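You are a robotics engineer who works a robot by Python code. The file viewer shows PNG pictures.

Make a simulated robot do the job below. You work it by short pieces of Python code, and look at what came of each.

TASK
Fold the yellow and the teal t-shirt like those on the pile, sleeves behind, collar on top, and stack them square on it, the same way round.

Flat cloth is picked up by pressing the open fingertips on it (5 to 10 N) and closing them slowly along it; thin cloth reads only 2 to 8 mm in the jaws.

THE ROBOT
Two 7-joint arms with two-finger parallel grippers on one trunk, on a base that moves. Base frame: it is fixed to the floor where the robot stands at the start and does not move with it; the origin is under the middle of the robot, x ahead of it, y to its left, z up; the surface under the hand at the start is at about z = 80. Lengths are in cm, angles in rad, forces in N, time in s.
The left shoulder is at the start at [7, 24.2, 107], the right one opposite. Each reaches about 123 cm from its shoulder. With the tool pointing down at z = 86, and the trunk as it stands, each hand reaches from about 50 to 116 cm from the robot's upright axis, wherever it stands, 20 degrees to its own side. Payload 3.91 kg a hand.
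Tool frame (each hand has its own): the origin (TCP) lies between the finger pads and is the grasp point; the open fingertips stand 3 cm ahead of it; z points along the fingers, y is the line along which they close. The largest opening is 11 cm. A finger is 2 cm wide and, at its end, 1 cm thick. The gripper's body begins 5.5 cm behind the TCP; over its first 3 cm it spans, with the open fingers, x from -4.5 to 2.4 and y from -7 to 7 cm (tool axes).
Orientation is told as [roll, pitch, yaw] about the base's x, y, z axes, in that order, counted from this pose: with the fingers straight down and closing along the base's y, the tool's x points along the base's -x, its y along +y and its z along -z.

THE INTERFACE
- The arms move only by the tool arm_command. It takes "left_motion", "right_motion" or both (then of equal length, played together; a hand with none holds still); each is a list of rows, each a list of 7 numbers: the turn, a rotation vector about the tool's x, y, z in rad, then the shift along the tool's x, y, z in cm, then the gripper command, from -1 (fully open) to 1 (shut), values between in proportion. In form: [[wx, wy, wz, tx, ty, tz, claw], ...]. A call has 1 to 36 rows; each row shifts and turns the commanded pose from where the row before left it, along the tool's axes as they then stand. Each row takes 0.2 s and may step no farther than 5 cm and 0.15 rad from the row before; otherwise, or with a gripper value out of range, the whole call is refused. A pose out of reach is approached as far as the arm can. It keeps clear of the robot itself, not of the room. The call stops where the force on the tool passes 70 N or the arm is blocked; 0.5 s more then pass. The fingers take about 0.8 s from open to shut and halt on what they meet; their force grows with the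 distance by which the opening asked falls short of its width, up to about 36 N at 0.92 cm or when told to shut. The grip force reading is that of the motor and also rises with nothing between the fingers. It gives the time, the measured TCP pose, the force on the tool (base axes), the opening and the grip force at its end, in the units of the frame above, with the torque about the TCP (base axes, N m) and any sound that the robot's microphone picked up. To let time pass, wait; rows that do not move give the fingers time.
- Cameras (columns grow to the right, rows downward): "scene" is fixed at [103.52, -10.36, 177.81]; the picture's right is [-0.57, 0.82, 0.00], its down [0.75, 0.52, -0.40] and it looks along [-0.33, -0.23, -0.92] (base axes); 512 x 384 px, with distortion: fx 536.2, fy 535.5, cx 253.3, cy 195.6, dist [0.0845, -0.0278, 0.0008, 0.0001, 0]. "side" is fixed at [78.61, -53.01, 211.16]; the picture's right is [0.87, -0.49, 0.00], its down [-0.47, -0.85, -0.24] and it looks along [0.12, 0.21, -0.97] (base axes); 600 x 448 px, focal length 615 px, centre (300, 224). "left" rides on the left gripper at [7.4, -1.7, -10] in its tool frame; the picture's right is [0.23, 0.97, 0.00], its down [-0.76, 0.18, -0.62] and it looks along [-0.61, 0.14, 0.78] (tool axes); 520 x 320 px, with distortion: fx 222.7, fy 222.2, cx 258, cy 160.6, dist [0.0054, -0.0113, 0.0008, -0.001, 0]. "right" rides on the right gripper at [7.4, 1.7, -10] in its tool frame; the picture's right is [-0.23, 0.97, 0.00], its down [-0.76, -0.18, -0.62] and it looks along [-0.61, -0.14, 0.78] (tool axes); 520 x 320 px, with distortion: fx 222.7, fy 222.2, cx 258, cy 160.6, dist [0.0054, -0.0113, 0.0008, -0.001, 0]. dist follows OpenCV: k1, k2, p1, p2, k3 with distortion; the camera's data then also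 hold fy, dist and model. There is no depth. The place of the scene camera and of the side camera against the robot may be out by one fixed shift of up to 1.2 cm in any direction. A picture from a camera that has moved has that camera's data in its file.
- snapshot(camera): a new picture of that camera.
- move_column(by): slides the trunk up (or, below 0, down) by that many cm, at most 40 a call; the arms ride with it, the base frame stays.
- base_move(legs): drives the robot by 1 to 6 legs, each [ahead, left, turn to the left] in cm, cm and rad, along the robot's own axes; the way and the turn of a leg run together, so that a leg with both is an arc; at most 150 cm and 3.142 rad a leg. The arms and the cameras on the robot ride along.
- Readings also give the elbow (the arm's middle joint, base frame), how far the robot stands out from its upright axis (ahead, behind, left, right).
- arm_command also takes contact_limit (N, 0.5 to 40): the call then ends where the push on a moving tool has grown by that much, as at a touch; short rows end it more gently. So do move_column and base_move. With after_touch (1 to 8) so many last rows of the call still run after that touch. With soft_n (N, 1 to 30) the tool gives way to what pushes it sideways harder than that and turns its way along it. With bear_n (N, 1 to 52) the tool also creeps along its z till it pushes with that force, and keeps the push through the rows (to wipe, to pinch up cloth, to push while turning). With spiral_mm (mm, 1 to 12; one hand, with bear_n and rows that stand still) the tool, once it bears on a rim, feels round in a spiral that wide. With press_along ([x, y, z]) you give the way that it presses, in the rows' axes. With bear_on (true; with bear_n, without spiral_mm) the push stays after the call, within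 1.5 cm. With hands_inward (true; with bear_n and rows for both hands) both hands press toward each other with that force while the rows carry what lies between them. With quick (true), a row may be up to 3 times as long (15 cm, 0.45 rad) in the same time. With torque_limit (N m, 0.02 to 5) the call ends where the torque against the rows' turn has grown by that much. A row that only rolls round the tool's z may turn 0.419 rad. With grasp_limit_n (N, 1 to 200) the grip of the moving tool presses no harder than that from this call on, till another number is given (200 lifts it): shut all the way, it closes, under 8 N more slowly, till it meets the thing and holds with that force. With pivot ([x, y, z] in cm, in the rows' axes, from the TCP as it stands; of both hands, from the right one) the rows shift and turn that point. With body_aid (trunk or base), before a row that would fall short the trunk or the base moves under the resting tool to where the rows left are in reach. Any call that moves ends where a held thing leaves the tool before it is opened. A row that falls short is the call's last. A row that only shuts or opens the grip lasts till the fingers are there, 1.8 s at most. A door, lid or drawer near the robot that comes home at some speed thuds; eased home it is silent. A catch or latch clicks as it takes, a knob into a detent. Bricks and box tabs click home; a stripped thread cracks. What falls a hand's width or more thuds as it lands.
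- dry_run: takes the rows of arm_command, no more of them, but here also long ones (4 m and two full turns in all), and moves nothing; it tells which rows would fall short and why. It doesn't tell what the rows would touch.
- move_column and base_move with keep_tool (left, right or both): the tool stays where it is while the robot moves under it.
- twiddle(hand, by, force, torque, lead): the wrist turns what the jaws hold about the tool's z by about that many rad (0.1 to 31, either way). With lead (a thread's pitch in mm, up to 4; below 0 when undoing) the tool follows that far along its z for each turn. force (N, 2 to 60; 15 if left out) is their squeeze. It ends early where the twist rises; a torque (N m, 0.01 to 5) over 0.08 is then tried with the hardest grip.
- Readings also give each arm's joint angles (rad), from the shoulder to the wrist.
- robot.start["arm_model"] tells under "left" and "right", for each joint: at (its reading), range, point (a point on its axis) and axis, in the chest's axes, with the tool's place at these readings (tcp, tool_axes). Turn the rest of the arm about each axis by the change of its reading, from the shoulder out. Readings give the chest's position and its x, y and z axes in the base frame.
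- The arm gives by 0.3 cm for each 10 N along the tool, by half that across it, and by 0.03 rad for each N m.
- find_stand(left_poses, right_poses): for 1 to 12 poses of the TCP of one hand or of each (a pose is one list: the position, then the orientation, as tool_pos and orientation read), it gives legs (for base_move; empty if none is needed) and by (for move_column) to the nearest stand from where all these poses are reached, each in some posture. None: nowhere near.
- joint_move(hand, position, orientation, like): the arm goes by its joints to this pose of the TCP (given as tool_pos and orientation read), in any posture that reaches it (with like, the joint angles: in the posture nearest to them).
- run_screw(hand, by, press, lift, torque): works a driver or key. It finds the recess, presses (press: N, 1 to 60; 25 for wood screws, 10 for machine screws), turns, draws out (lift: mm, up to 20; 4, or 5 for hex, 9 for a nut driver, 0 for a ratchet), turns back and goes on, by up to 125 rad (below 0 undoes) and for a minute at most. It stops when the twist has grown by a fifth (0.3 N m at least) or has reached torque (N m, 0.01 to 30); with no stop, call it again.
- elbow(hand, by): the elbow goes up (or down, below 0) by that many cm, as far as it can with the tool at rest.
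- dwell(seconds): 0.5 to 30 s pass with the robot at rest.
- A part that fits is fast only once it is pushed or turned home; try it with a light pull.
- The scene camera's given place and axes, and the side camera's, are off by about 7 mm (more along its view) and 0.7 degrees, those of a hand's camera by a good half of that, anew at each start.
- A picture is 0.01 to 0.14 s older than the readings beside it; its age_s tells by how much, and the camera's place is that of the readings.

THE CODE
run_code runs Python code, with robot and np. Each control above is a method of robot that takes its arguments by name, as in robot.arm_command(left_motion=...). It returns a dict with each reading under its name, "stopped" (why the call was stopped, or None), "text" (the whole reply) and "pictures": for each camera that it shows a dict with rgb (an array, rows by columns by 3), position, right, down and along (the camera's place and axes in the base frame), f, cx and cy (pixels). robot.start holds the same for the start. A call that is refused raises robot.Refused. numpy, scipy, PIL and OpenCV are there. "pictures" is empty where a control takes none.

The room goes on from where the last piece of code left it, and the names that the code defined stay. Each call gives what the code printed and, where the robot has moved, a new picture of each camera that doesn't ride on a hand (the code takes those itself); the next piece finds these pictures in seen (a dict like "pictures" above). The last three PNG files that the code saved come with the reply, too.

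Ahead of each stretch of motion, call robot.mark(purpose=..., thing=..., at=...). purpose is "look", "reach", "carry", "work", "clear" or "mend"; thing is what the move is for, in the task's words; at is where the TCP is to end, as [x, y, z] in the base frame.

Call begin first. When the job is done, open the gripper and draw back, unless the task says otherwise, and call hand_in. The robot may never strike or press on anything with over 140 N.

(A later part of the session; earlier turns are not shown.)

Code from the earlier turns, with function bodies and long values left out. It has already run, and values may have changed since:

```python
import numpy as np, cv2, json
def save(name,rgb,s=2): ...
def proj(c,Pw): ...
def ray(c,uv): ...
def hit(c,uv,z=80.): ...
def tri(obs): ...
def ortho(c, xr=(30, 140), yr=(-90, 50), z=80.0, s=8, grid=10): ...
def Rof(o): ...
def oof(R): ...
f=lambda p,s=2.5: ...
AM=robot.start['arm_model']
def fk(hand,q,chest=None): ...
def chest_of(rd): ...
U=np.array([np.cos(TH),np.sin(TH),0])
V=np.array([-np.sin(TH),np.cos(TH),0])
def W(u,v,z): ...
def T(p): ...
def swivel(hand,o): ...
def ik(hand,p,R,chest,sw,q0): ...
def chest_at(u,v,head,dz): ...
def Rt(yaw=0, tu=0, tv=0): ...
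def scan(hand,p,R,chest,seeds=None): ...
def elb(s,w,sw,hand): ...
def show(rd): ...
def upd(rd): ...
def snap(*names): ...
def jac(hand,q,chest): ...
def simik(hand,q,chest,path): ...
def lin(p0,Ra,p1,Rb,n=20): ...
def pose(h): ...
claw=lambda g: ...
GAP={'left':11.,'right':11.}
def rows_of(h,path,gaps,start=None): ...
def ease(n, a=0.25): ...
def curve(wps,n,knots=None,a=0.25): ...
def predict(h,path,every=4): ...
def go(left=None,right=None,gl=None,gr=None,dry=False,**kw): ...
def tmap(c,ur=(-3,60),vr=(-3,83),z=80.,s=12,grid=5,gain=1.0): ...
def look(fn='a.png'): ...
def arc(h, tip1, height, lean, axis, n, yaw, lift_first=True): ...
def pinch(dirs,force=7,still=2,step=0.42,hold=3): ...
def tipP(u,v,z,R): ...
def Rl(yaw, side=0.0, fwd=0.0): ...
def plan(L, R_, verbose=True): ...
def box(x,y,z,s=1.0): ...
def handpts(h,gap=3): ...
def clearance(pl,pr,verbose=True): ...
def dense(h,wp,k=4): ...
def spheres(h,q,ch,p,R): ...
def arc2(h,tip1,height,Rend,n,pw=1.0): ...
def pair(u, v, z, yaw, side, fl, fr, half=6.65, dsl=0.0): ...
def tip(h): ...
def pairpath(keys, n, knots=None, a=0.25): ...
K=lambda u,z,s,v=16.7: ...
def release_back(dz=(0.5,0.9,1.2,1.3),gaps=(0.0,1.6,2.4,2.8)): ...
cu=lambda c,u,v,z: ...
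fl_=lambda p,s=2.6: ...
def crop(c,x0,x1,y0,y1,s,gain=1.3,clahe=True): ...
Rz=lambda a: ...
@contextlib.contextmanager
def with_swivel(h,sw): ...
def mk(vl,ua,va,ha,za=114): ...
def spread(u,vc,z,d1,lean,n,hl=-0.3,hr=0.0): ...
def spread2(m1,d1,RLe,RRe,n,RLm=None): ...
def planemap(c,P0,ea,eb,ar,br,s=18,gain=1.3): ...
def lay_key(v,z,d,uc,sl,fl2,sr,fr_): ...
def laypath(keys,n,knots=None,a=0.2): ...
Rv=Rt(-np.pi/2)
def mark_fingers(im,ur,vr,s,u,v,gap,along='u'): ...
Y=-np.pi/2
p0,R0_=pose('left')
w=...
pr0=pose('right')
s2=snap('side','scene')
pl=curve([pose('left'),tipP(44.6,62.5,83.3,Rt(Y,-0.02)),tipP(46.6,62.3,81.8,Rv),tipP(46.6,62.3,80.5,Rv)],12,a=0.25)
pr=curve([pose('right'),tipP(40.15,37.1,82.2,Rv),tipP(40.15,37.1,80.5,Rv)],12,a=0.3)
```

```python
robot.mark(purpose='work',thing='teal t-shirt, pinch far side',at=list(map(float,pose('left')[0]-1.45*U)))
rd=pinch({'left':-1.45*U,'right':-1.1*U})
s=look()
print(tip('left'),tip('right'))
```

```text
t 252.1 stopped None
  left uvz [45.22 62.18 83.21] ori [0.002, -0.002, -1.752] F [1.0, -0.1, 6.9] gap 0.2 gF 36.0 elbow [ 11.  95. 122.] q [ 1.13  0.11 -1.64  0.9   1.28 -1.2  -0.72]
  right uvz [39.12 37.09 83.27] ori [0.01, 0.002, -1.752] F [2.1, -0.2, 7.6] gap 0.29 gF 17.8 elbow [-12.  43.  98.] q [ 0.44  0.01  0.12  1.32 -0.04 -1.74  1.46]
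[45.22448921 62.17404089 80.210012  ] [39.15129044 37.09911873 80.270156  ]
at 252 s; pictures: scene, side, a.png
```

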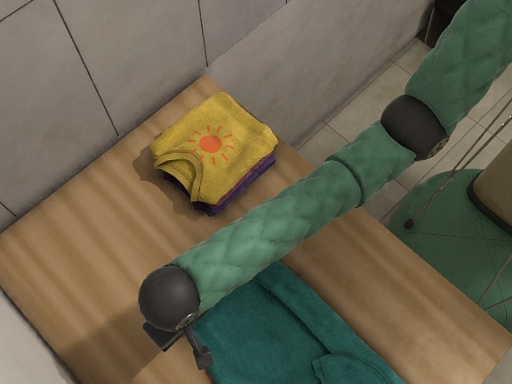

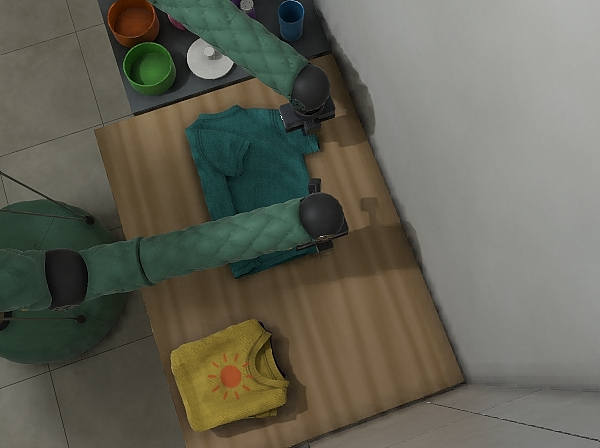

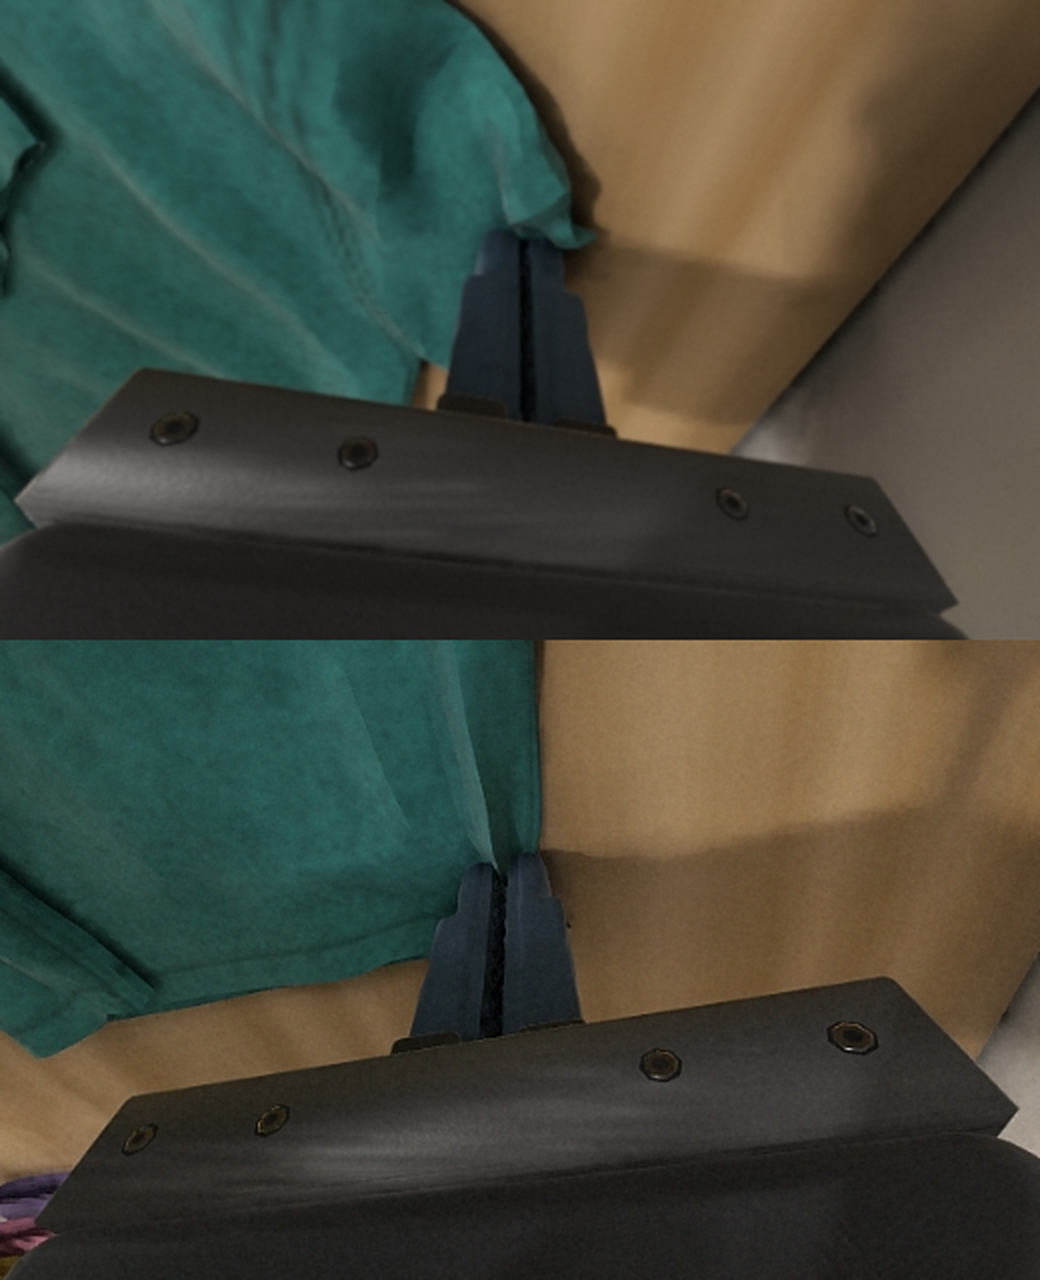

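```python
print(tip('left'),tip('right'),GAP)
pl=arc('left',(27.3,62.2,82.1),6.0,0.5,(1,0),14,Y)
pr=arc('right',(33.45,37.15,81.55),2.6,0.55,(1,0),14,Y)
ok=go(pl,pr,0,0,dry=True); clearance(pl,pr);
```

```text
[45.22448921 62.17404089 80.210012  ] [39.15129044 37.09911873 80.270156  ] {'left': 0.0, 'right': 0.0}
left rows 14 max step 2.47 0.042
left elbow end [  8. 108. 121.] min v 94.8 min z 121.2 q end [ 1.11  0.36 -1.84  1.68  0.53 -1.22  0.09] margin [1.77 0.52 0.72 0.82 1.58 0.78 2.29] err 0.0
right rows 14 max step 0.91 0.046
right elbow end [-27.  44.  92.] min v 42.6 min z 91.7 q end [ 0.12 -0.03  0.15  1.72  0.03 -1.29  1.42] margin [1.27 0.38 2.42 0.79 2.82 0.26 1.54] err 0.0
every row is in reach
clear: arms 10.6 (row 12), right wall 33.1 (row 0), back wall 5.4, above table 5.1
at 252 s; pictures: scene, side
```

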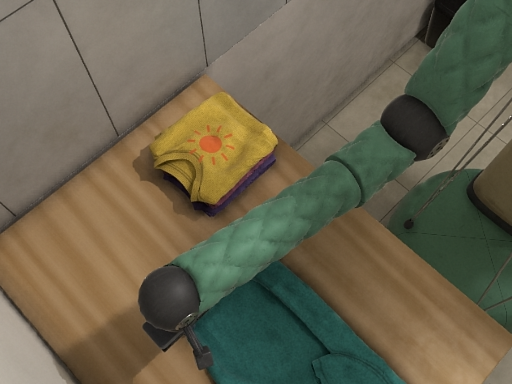

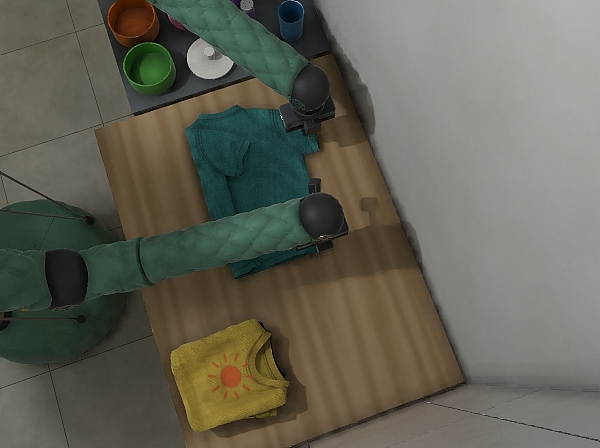

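```python
robot.mark(purpose='work',thing='teal t-shirt, fold far side over',at=list(map(float,pl[-1][0])))
rd=go(pl,pr,0,0)
s=look()
s2=snap('side','scene')
save('d.png',np.vstack([tmap(s2['side'],ur=(12,46),vr=(30,78),z=80.6,s=20,grid=2,gain=1.4),tmap(s2['scene'],ur=(12,46),vr=(30,78),z=80.6,s=20,grid=2,gain=1.1)]),1)
print(tip('left'),tip('right'))
```

```text
t 255.3 stopped None
  left uvz [25.78 62.24 84.58] ori [0.497, 0.0, -1.745] F [-1.5, -0.9, -0.8] gap 0.2 gF 35.1 elbow [  8. 108. 120.] q [ 1.1   0.36 -1.83  1.68  0.52 -1.23  0.09]
  right uvz [31.8  37.19 83.85] ori [0.545, -0.005, -1.747] F [-0.5, 0.2, 0.3] gap 0.26 gF 17.3 elbow [-28.  45.  92.] q [ 0.12 -0.03  0.15  1.71  0.03 -1.28  1.41]
[27.21382666 62.24989047 81.94294934] [33.36014608 37.18801989 81.28465019]
at 255 s; pictures: scene, side, a.png, d.png
```

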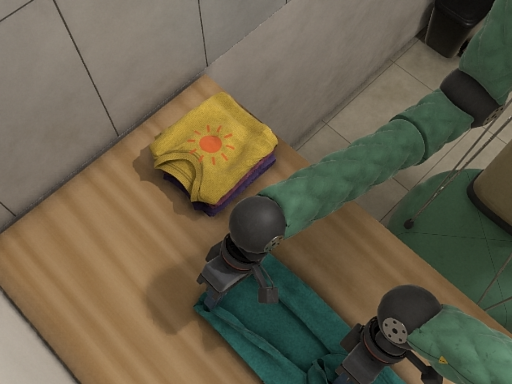

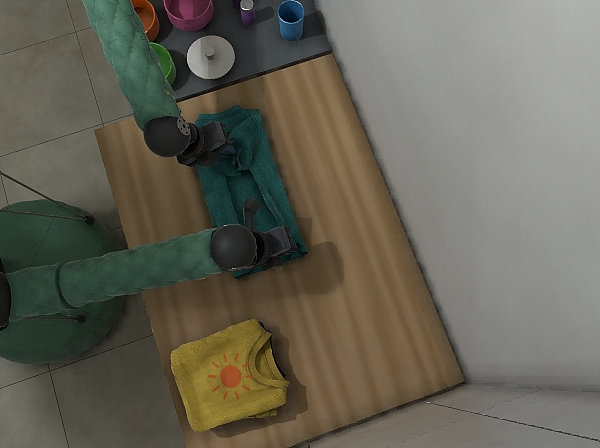

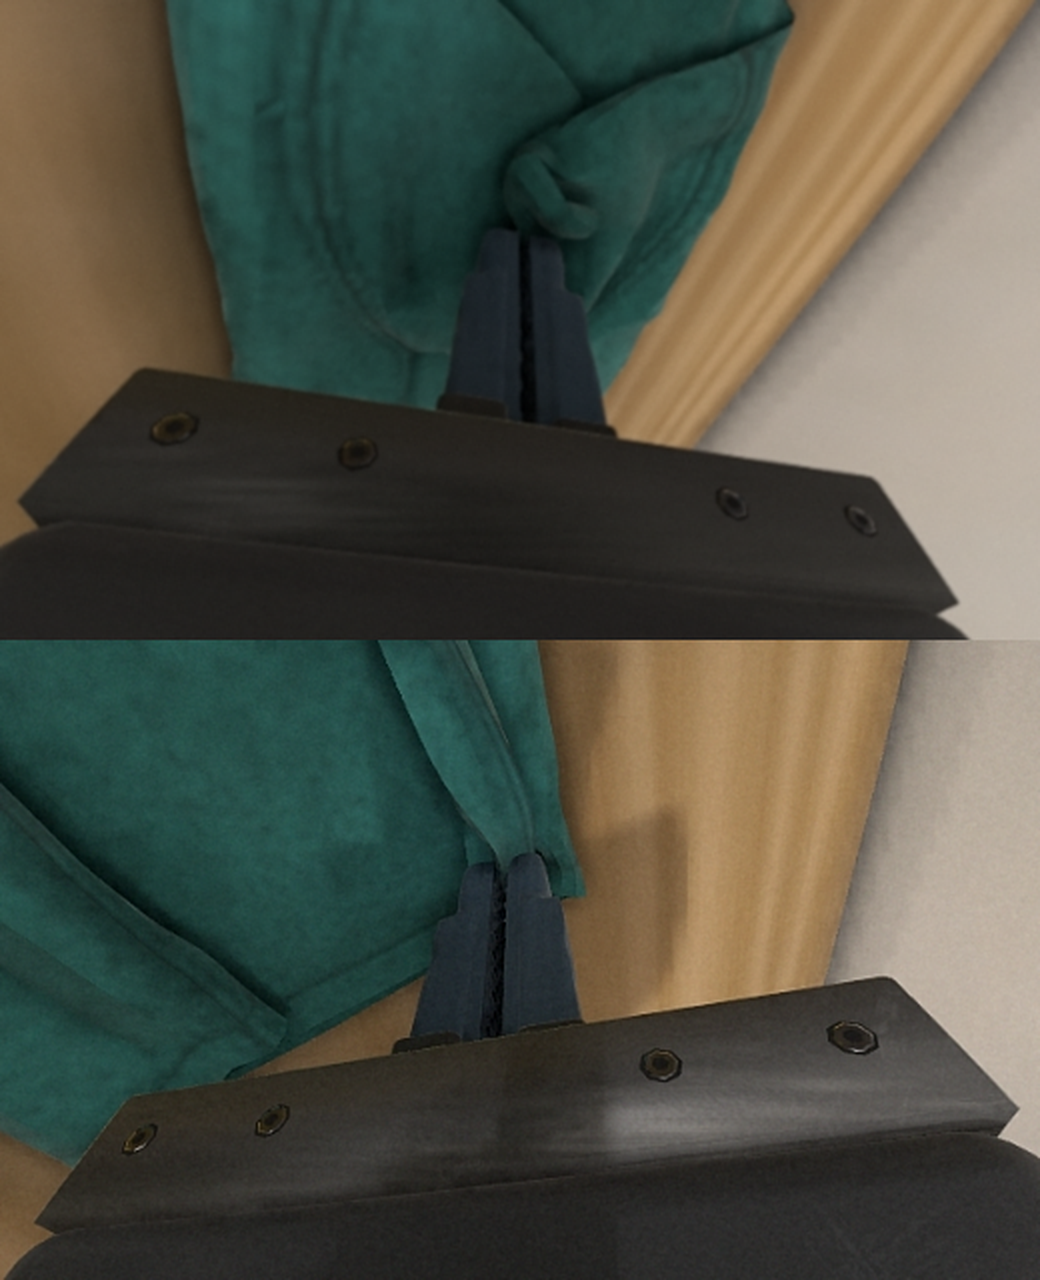

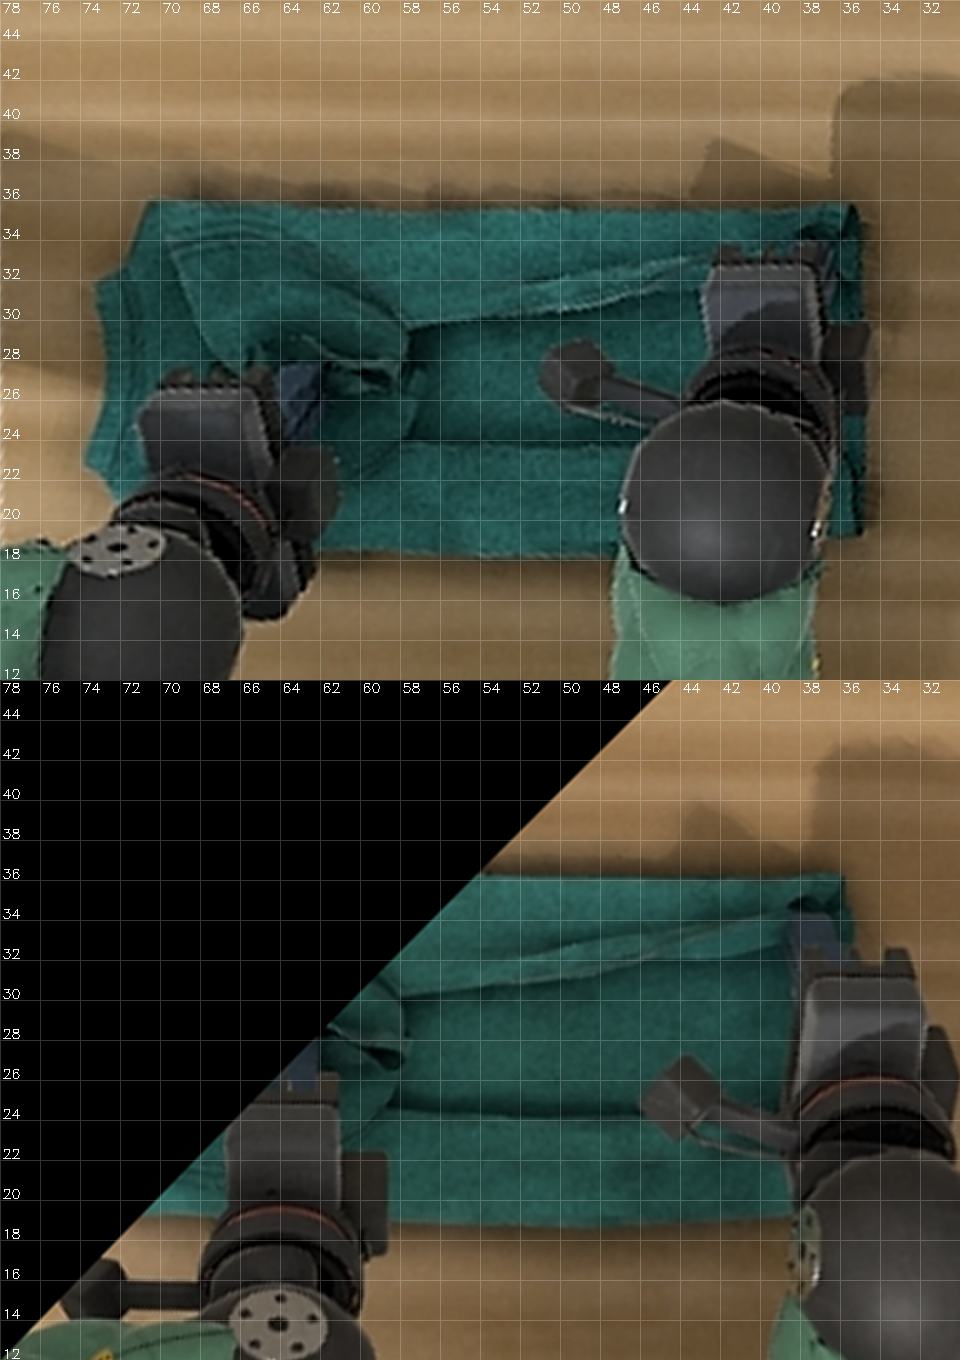

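```python
print(np.array(AM['right']['range']).round(2).tolist(), np.array(AM['left']['range']).round(2).tolist())
tl=tip('left'); tr=tip('right')
RLh=Rt(-np.pi,0.17,0); RRh=Rt(0,0.27,0)
pl=[tipP(tl[0],tl[1],82.1,Rt(Y,0.46)),tipP(tl[0]+0.1,tl[1],82.2,Rt(Y,0.36)),tipP(tl[0]+0.2,tl[1]+0.1,82.2,Rt(Y,0.24)),tipP(tl[0]+0.2,tl[1]+0.4,82.1,Rt(Y,0.12))]
pr=[tipP(tr[0],tr[1],81.5,Rt(Y,0.52)),tipP(tr[0],tr[1],81.7,Rt(Y,0.44)),tipP(tr[0],tr[1],81.7,Rt(Y,0.35)),tipP(tr[0]-0.1,tr[1],81.65,Rt(Y,0.27))]
wl=[pl[-1],tipP(25.6,63.3,81.9,Rt(Y,-0.02)),tipP(20.4,63.5,81.85,Rt(Y,-0.1)),tipP(18.8,62.5,84.2,Rt(Y-0.1,-0.1)),tipP(22,56,87,Rt(Y-0.5,-0.03)),tipP(31,44,87,Rt(Y-1.2,0.12)),tipP(34.4,37.4,85.3,RLh)]
wr=[pr[-1],tipP(32.2,37.2,81.55,Rt(Y,0.2)),tipP(29.2,37.2,81.55,Rt(Y,0.18)),tipP(27.6,37.2,83.8,Rt(Y+0.1,0.2)),tipP(24.2,37.3,86,Rt(Y+0.6,0.25)),tipP(22,37.4,86,Rt(Y+1.3,0.27)),tipP(21.7,37.4,85.3,RRh)]
kn=[0,2.5,7,10,15,22,27]
pl+=curve(wl,30,knots=kn,a=0.12); pr+=curve(wr,30,knots=kn,a=0.12)
gl=np.r_[1.2,2.2,3.0,3.4,np.full(30,3.4)]; gr=np.r_[1.2,2.0,2.55,2.55,np.full(12,2.55),np.full(18,3.4)]
ok=go(pl,pr,gl,gr,dry=True); c=clearance(pl,pr); print(c[:,0].round(1))
```

```text
[[-1.15, 2.97], [-0.4, 2.57], [-2.57, 2.57], [0.03, 2.51], [-2.86, 2.86], [-2.01, 2.01], [-3.0, 3.0]] [[-1.15, 2.97], [-0.4, 2.57], [-2.57, 2.57], [0.03, 2.51], [-2.86, 2.86], [-2.01, 2.01], [-3.0, 3.0]]
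left rows 34 max step 2.28 0.12
left elbow end [ 12.  80. 127.] min v 79.9 min z 120.9 q end [ 1.24 -0.16 -1.87  1.    1.23 -1.15 -1.83] margin [1.71 0.24 0.7  0.84 1.63 0.7  1.17] err 0.0
right rows 34 max step 1.09 0.099
right elbow end [-31.  21.  96.] min v 21.2 min z 91.8 q end [ 0.06  0.44 -0.23  1.94  0.37 -1.62  0.36] margin [1.21 0.37 2.34 0.57 2.49 0.27 1.57] err 0.0
every row is in reach
clear: arms 0.2 (row 27), right wall 16.3 (row 33), back wall 15.3, above table 5.3
[10.6 10.6 10.7 11.  11.  11.2 11.5 11.6 11.7 11.8 11.8 11.8 11.6 11.1
 10.3  9.1  7.4  6.1  5.1  4.7  4.4  2.6  1.8  0.9  0.5  0.4  0.4  0.2
  0.7  1.6  2.5  3.5  4.2  4.4]
at 255 s; pictures: scene, side
```

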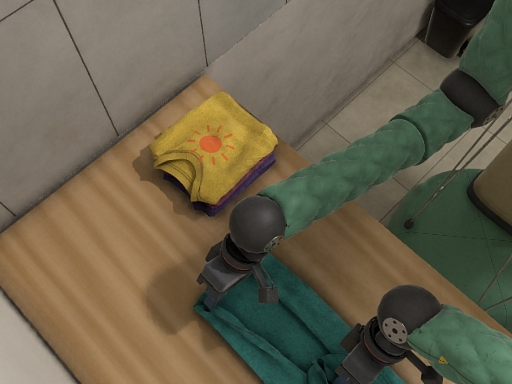

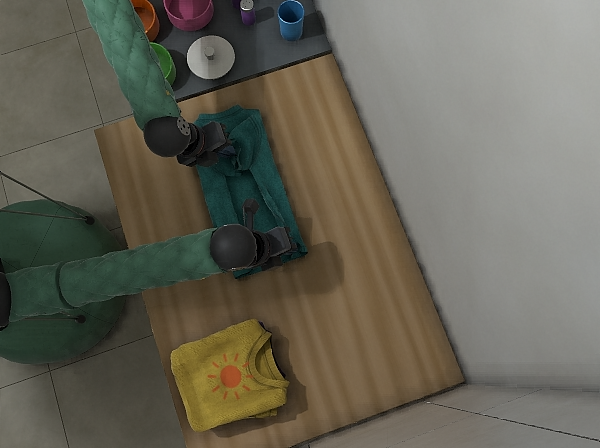

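```python
RLh=Rt(-np.pi,0.08,0); RRh=Rt(0,0.22,0)
pl=pl[:4]; pr=pr[:4]
wl=[pl[-1],tipP(25.6,63.3,81.9,Rt(Y,-0.02)),tipP(20.4,63.5,81.85,Rt(Y,-0.1)),tipP(19.2,63,84.3,Rt(Y-0.1,-0.1)),tipP(26,58.5,87,Rt(Y-0.6,-0.05)),tipP(34.4,47,87,Rt(Y-1.4,0.04)),tipP(34.2,37.4,85.3,RLh)]
wr=[pr[-1],tipP(32.2,37.2,81.55,Rt(Y,0.2)),tipP(29.2,37.2,81.55,Rt(Y,0.18)),tipP(27.2,37.2,83.8,Rt(Y+0.12,0.2)),tipP(23.0,37.3,86,Rt(Y+0.75,0.23)),tipP(21.6,37.4,86,Rt(Y+1.45,0.23)),tipP(21.6,37.4,85.3,RRh)]
kn=[0,2.5,7,10,15.5,22.5,28]
pl+=curve(wl,31,knots=kn,a=0.12); pr+=curve(wr,31,knots=kn,a=0.12)
gl=np.r_[1.2,2.2,3.0,3.4,np.full(31,3.4)]; gr=np.r_[1.2,2.0,2.55,2.55,np.full(12,2.55),np.full(19,3.4)]
ok=go(pl,pr,gl,gr,dry=True); c=clearance(pl,pr); print(c[:,0].round(1))
# later poses
L2=[pl[-1],tipP(34.2,38.8,80.5,RLh),tipP(34.2,53.5,91,Rt(-np.pi,0.0,-0.3)),tipP(34.2,68,82.9,Rt(-np.pi,-0.05,-0.6)),tipP(34,54,81,Rt(-np.pi,-0.1)),tipP(34,60,102,Rt(-np.pi,-0.15,-0.2)),tipP(24,50,108,Rt(-np.pi/2,0.5,-0.4)),tipP(24,23,102.7,Rt(-np.pi/2,0.5,-0.4)),tipP(4.7,23,87.2,Rt(-np.pi/2,0.75,-0.4))]
R2=[pr[-1],tipP(21.6,38.8,80.5,RRh),tipP(21.6,53.5,91,Rt(0,0.2,-0.3)),tipP(21.6,68,82.9,Rt(0,0.2,-0.6)),tipP(21,54,81,Rt(0,0.15)),tipP(21,60,102,Rt(0,0.3,-0.2)),tipP(24,37.3,108,Rt(np.pi/2,0.5,-0.25)),tipP(24,10.3,102.7,Rt(np.pi/2,0.5,-0.25)),tipP(4.7,10.3,87.2,Rt(np.pi/2,0.75,-0.25))]
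plan(L2,R2)
```

```text
left rows 35 max step 2.26 0.12
left elbow end [ 11.  79. 126.] min v 79.4 min z 120.9 q end [ 1.22 -0.17 -1.82  0.95  1.31 -1.19 -1.92] margin [1.72 0.23 0.74 0.84 1.54 0.7  1.08] err 0.0
right rows 35 max step 1.17 0.113
right elbow end [-30.  22.  96.] min v 21.5 min z 91.8 q end [ 0.08  0.43 -0.23  1.92  0.38 -1.67  0.35] margin [1.22 0.37 2.34 0.58 2.48 0.25 1.57] err 0.0
every row is in reach
clear: arms 4.7 (row 31), right wall 16.7 (row 34), back wall 13.7, above table 5.3
[10.6 10.6 10.7 11.  11.  11.2 11.5 11.6 11.7 11.7 11.8 11.8 11.6 11.2
 10.6  9.6  8.8  8.5  8.8  9.5  8.7  8.2  7.3  6.   5.2  5.   5.1  5.1
  4.9  4.8  4.7  4.7  4.7  4.8  4.8]
  left 1 [ 1.28 -0.19 -1.94  0.95  1.42 -1.13 -1.91] [ 12.  79. 128.] 0.0
  left 2 [ 1.22 -0.2  -1.96  0.89  1.41 -1.08 -1.94] [ 11.  78. 126.] 0.0
  left 3 [ 1.32  0.25 -1.83  1.39  1.51 -0.94 -2.  ] [ 13. 102. 131.] 0.0
  left 4 [ 1.1   0.51 -1.68  1.37  1.76 -0.77 -2.51] [  5. 115. 122.] 0.0
  left 5 [ 1.26  0.06 -1.94  1.11  1.55 -1.14 -2.06] [ 13.  92. 127.] 0.0
  left 6 [ 1.44  0.34 -1.78  1.47  1.71 -1.19 -2.07] [ 14. 107. 138.] 0.0
  left 7 [ 1.34  0.36 -1.69  1.97  0.72 -1.13  0.22] [ 12. 108. 133.] 0.0
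  left 8 [ 1.26 -0.14 -1.7   1.45  0.7  -1.12  0.23] [ 12.  81. 128.] 0.0
  left 9 [ 1.02 -0.24 -1.99  1.56  0.15 -1.35  0.62] [  6.  76. 117.] 0.0
  right 1 [ 0.1   0.48 -0.27  1.92  0.42 -1.65  0.4 ] [-29.  19.  97.] 0.0
  right 2 [ 0.08  0.45 -0.31  1.85  0.38 -1.57  0.4 ] [-30.  21.  96.] 0.0
  right 3 [ 0.29  0.29 -0.59  1.93  0.04 -2.    0.56] [-20.  30.  96.] 0.0
  right 4 [ 0.8   0.26 -1.44  1.57  0.45 -2.01  1.23] [  1.  33. 108.] 0.0
  right 5 [ 0.64  0.68 -1.2   1.83  0.71 -1.42  1.07] [-10.  12. 110.] 0.0
  right 6 [ 0.85  0.57 -1.2   2.07  0.66 -1.89  1.23] [ -1.  17. 115.] 0.0
  right 7 [ 1.18  1.06 -1.5   2.21  0.7  -1.52 -0.36] [-10.  -2. 134.] 0.0
  right 8 [ 1.11  1.42 -1.53  2.01  0.74 -1.04 -0.68] [-27.  -9. 140.] 0.0
  right 9 [ 0.77  1.53 -1.77  2.13 -0.25 -0.86  0.13] [-34. -10. 140.] 0.0
every row is in reach
at 255 s; pictures: scene, side
```

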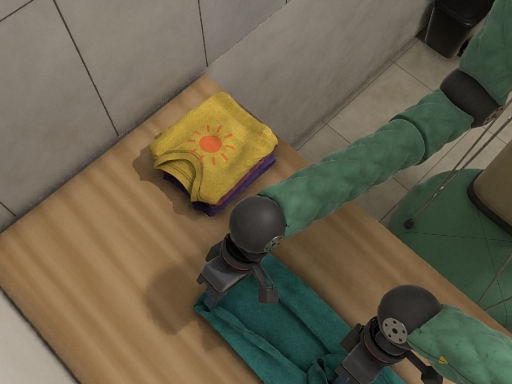

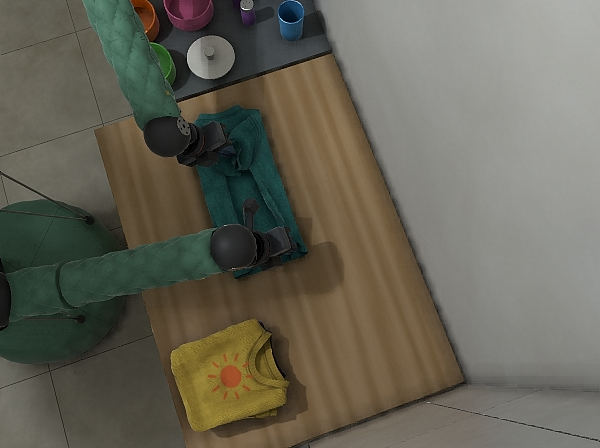

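```python
robot.mark(purpose='reach',thing='teal t-shirt, hem corners',at=list(map(float,pl[-1][0])))
rd=go(pl,pr,gl,gr)
s=look()
s2=snap('side','scene')
save('d.png',np.vstack([tmap(s2['side'],ur=(12,46),vr=(30,78),z=80.6,s=20,grid=2,gain=1.4),tmap(s2['scene'],ur=(12,46),vr=(30,78),z=80.6,s=20,grid=2,gain=1.1)]),1)
print(tip('left'),tip('right'))
```

```text
t 262.9 stopped None
  left uvz [33.93 37.34 88.24] ori [-0.002, 0.073, 2.962] F [-0.4, -0.1, 0.2] gap 3.41 gF 0.0 elbow [ 11.  80. 126.] q [ 1.22 -0.16 -1.82  0.96  1.3  -1.19 -1.91]
  right uvz [20.9 37.3 88.2] ori [0.005, -0.216, -0.187] F [-0.2, 0.3, 0.1] gap 3.34 gF 0.1 elbow [-30.  22.  96.] q [ 0.08  0.44 -0.23  1.92  0.38 -1.66  0.36]
[34.15237269 37.34445175 85.24799593] [21.54214155 37.31475255 85.26974895]
at 263 s; pictures: scene, side, a.png, d.png
```

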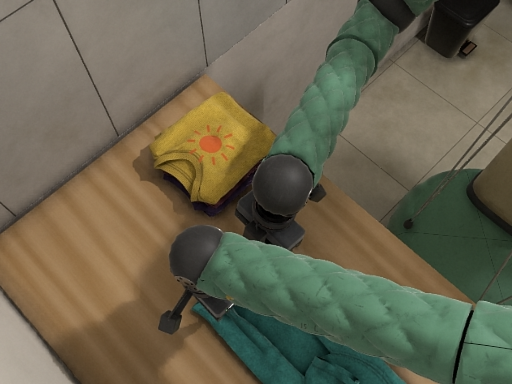

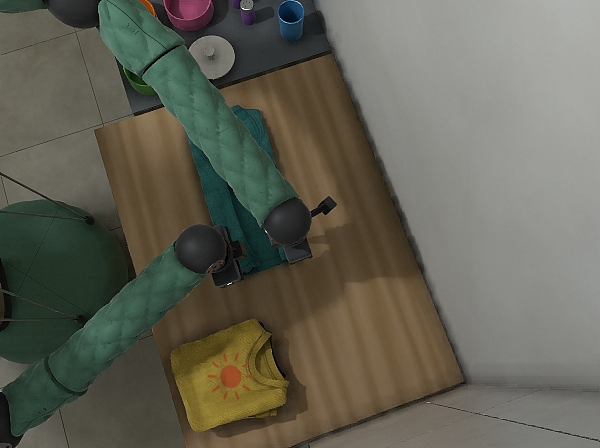

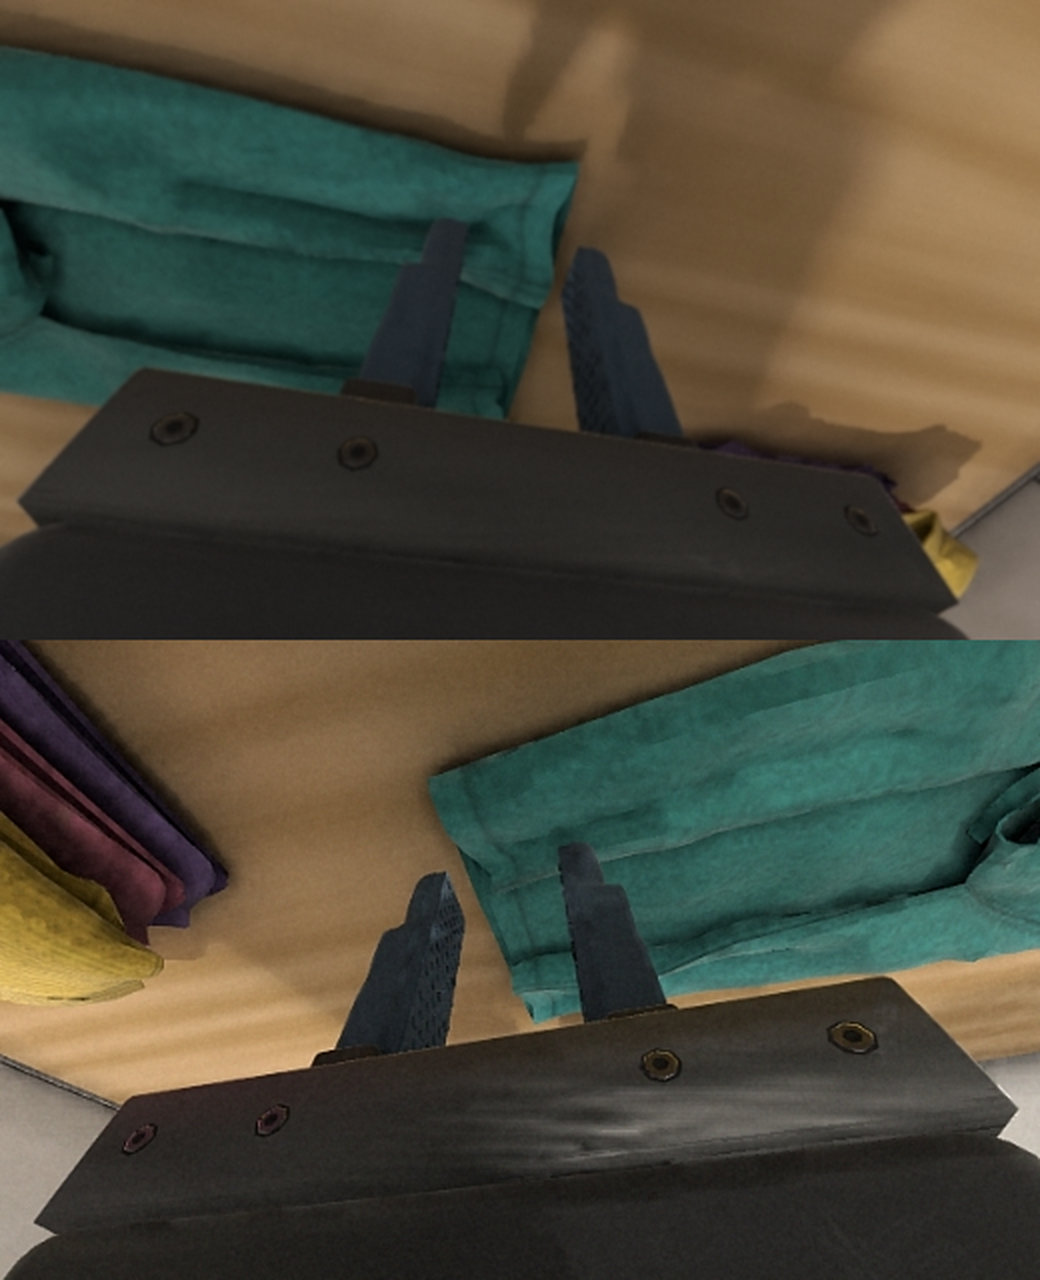

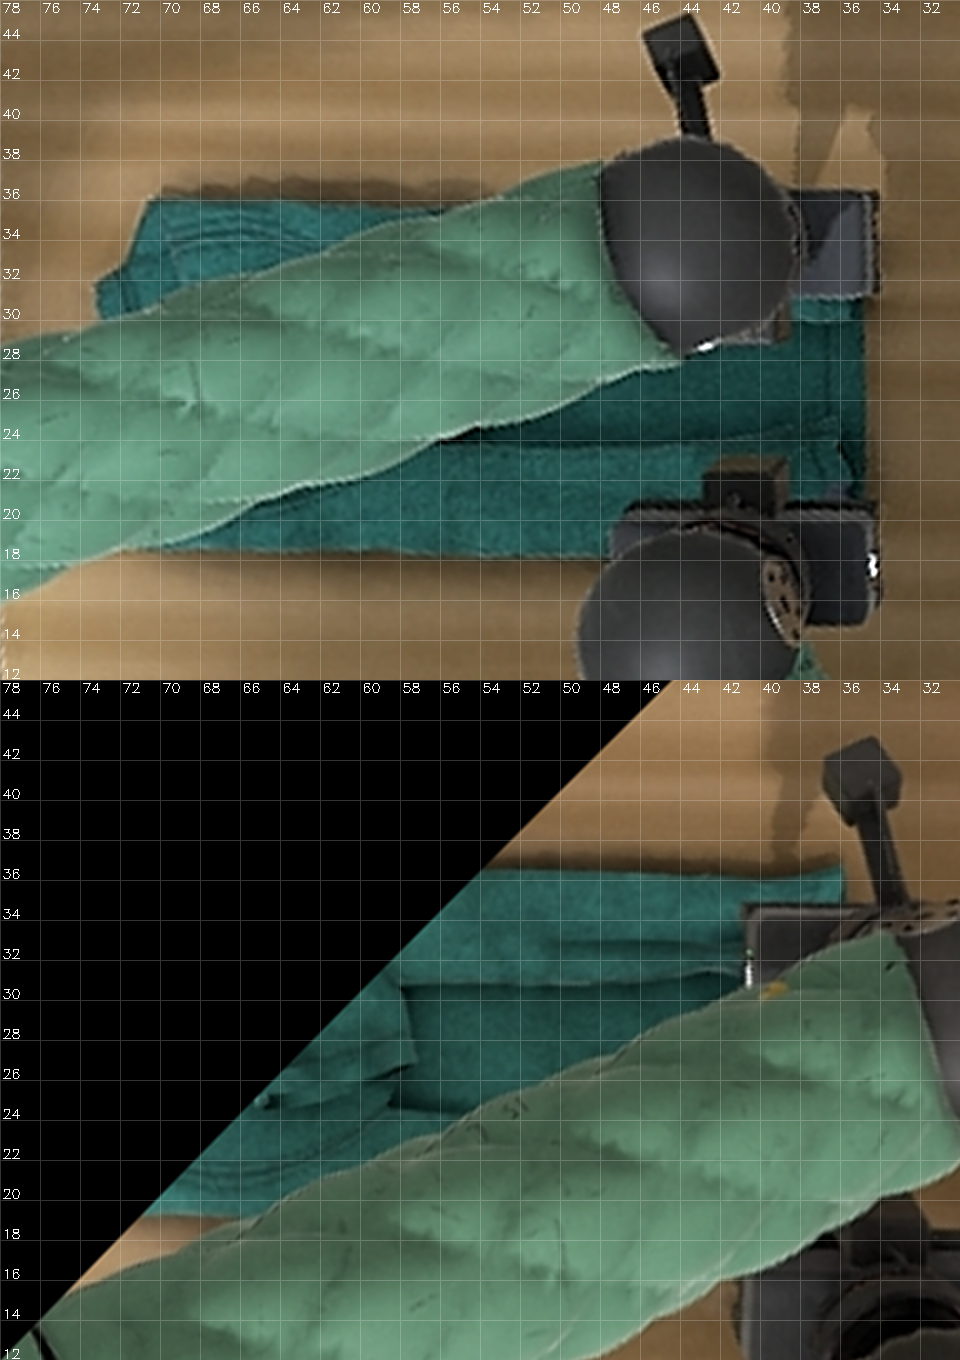

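```python
ur=(16,40); vr=(30,48); sc=30
ims=[]
for h in('left','right'):
    A=tmap(s[h],ur=ur,vr=vr,z=80.5,s=sc,grid=1,gain=1.3)
    mark_fingers(A,ur,vr,sc,34.2,37.4,3.4,'v'); mark_fingers(A,ur,vr,sc,21.6,37.4,3.4,'v'); ims.append(A)
save('b.png',np.hstack(ims),1)
```

```text
at 263 s; pictures: b.png
```

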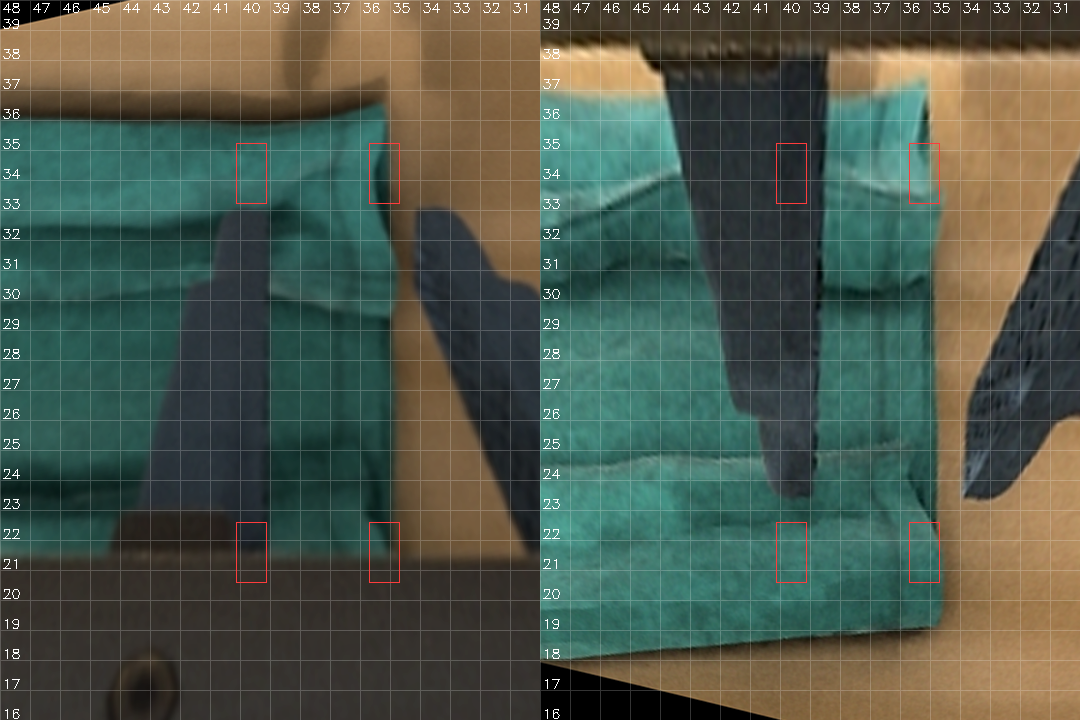

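```python
pl=curve([pose('left'),tipP(34.05,37.5,81.1,RLh)],7,a=0.35)
pr=curve([pose('right'),tipP(21.25,37.25,81.2,RRh)],7,a=0.35)
robot.mark(purpose='reach',thing='teal t-shirt, hem corners',at=list(map(float,pl[-1][0])))
rd=go(pl,pr,3.4,3.4)
s=look()
```

```text
t 264.8 stopped None
  left uvz [33.85 37.43 84.07] ori [-0.002, 0.085, 2.962] F [-0.3, -0.5, 0.3] gap 3.41 gF 0.2 elbow [ 10.  79. 123.] q [ 1.16 -0.19 -1.83  0.89  1.26 -1.15 -1.94]
  right uvz [20.66 37.23 84.1 ] ori [0.0, -0.222, -0.176] F [-0.4, 0.2, -0.1] gap 3.34 gF 0.0 elbow [-31.  22.  96.] q [ 0.05  0.43 -0.25  1.87  0.36 -1.58  0.34]
at 265 s; pictures: scene, side, a.png
```

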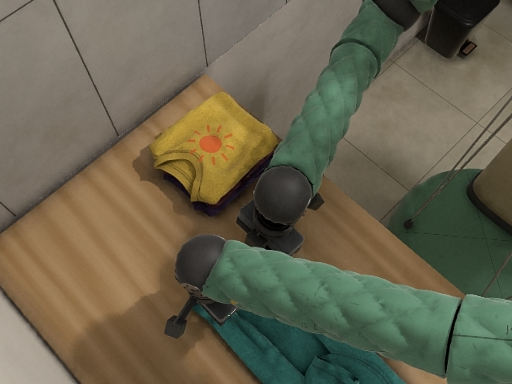

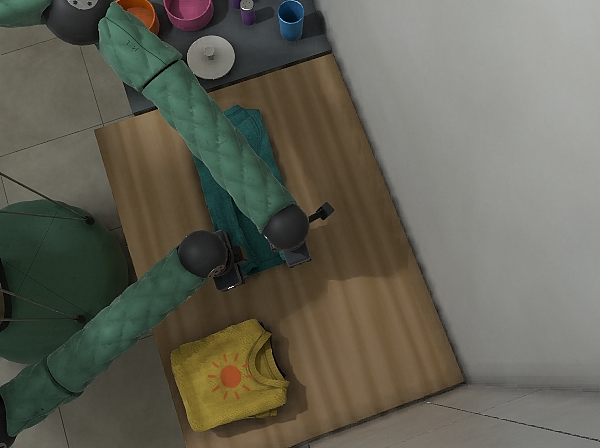

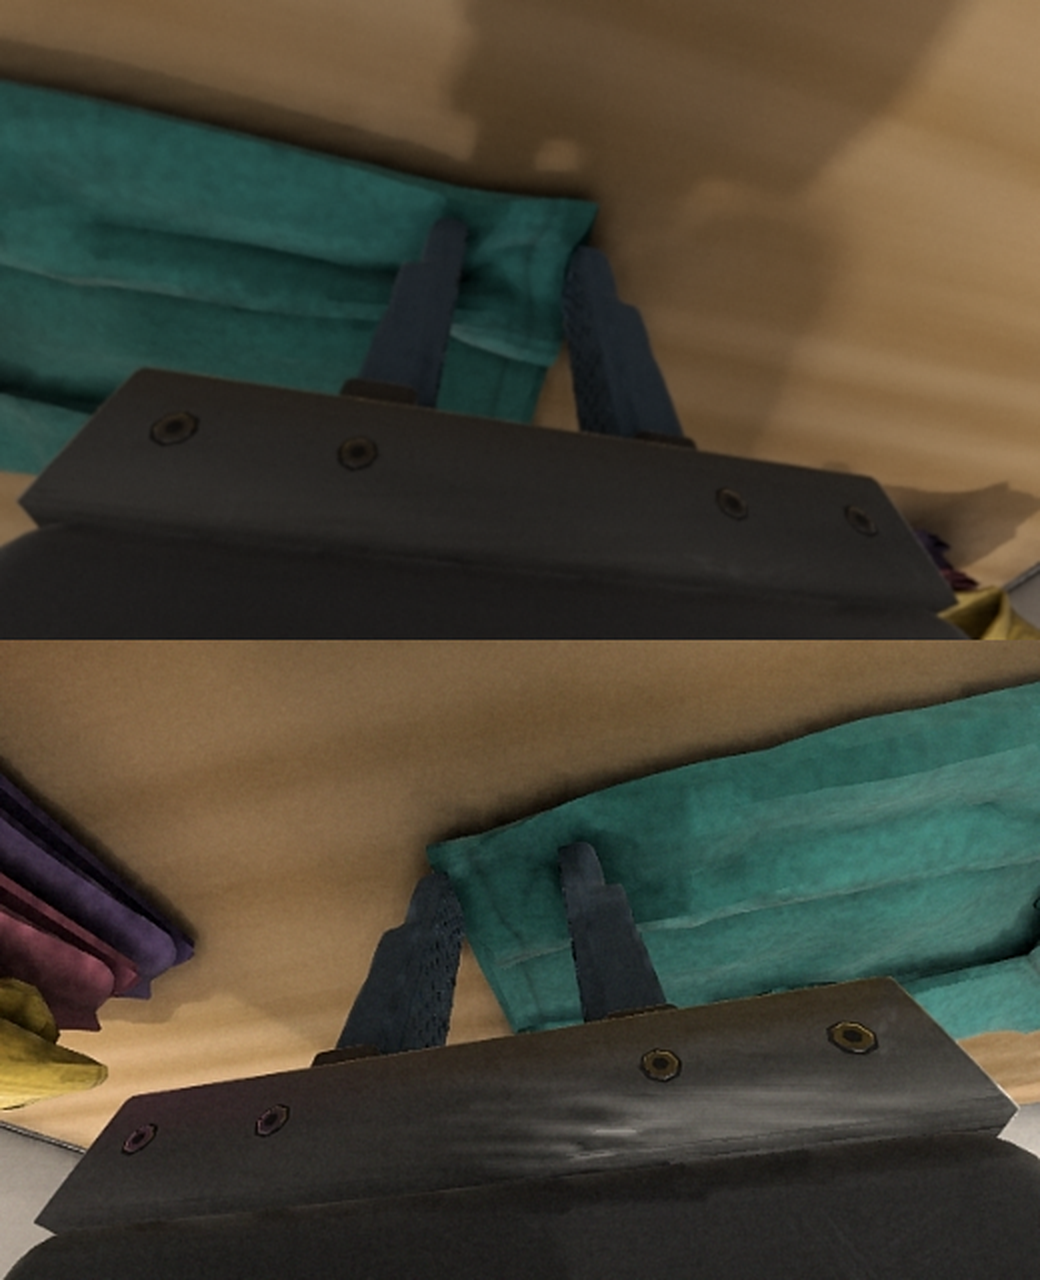

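```python
robot.mark(purpose='work',thing='teal t-shirt, pinch hem',at=list(map(float,pose('left')[0]+1.4*V)))
rd=pinch({'left':1.4*V,'right':1.4*V})
s=look()
print(tip('left'),tip('right'))
```

```text
t 272.6 stopped None
  left uvz [33.87 38.72 83.44] ori [0.002, 0.082, 2.96] F [-0.8, -1.7, 6.4] gap 0.4 gF 11.2 elbow [ 10.  80. 123.] q [ 1.16 -0.17 -1.83  0.9   1.25 -1.14 -1.95]
  right uvz [20.88 38.58 83.5 ] ori [-0.004, -0.229, -0.178] F [-0.9, -0.9, 8.8] gap 0.48 gF 35.9 elbow [-31.  23.  95.] q [ 0.06  0.41 -0.26  1.86  0.34 -1.57  0.35]
[34.11110545 38.71206247 80.45008633] [21.56114578 38.57085502 80.57834172]
at 273 s; pictures: scene, side, a.png
```

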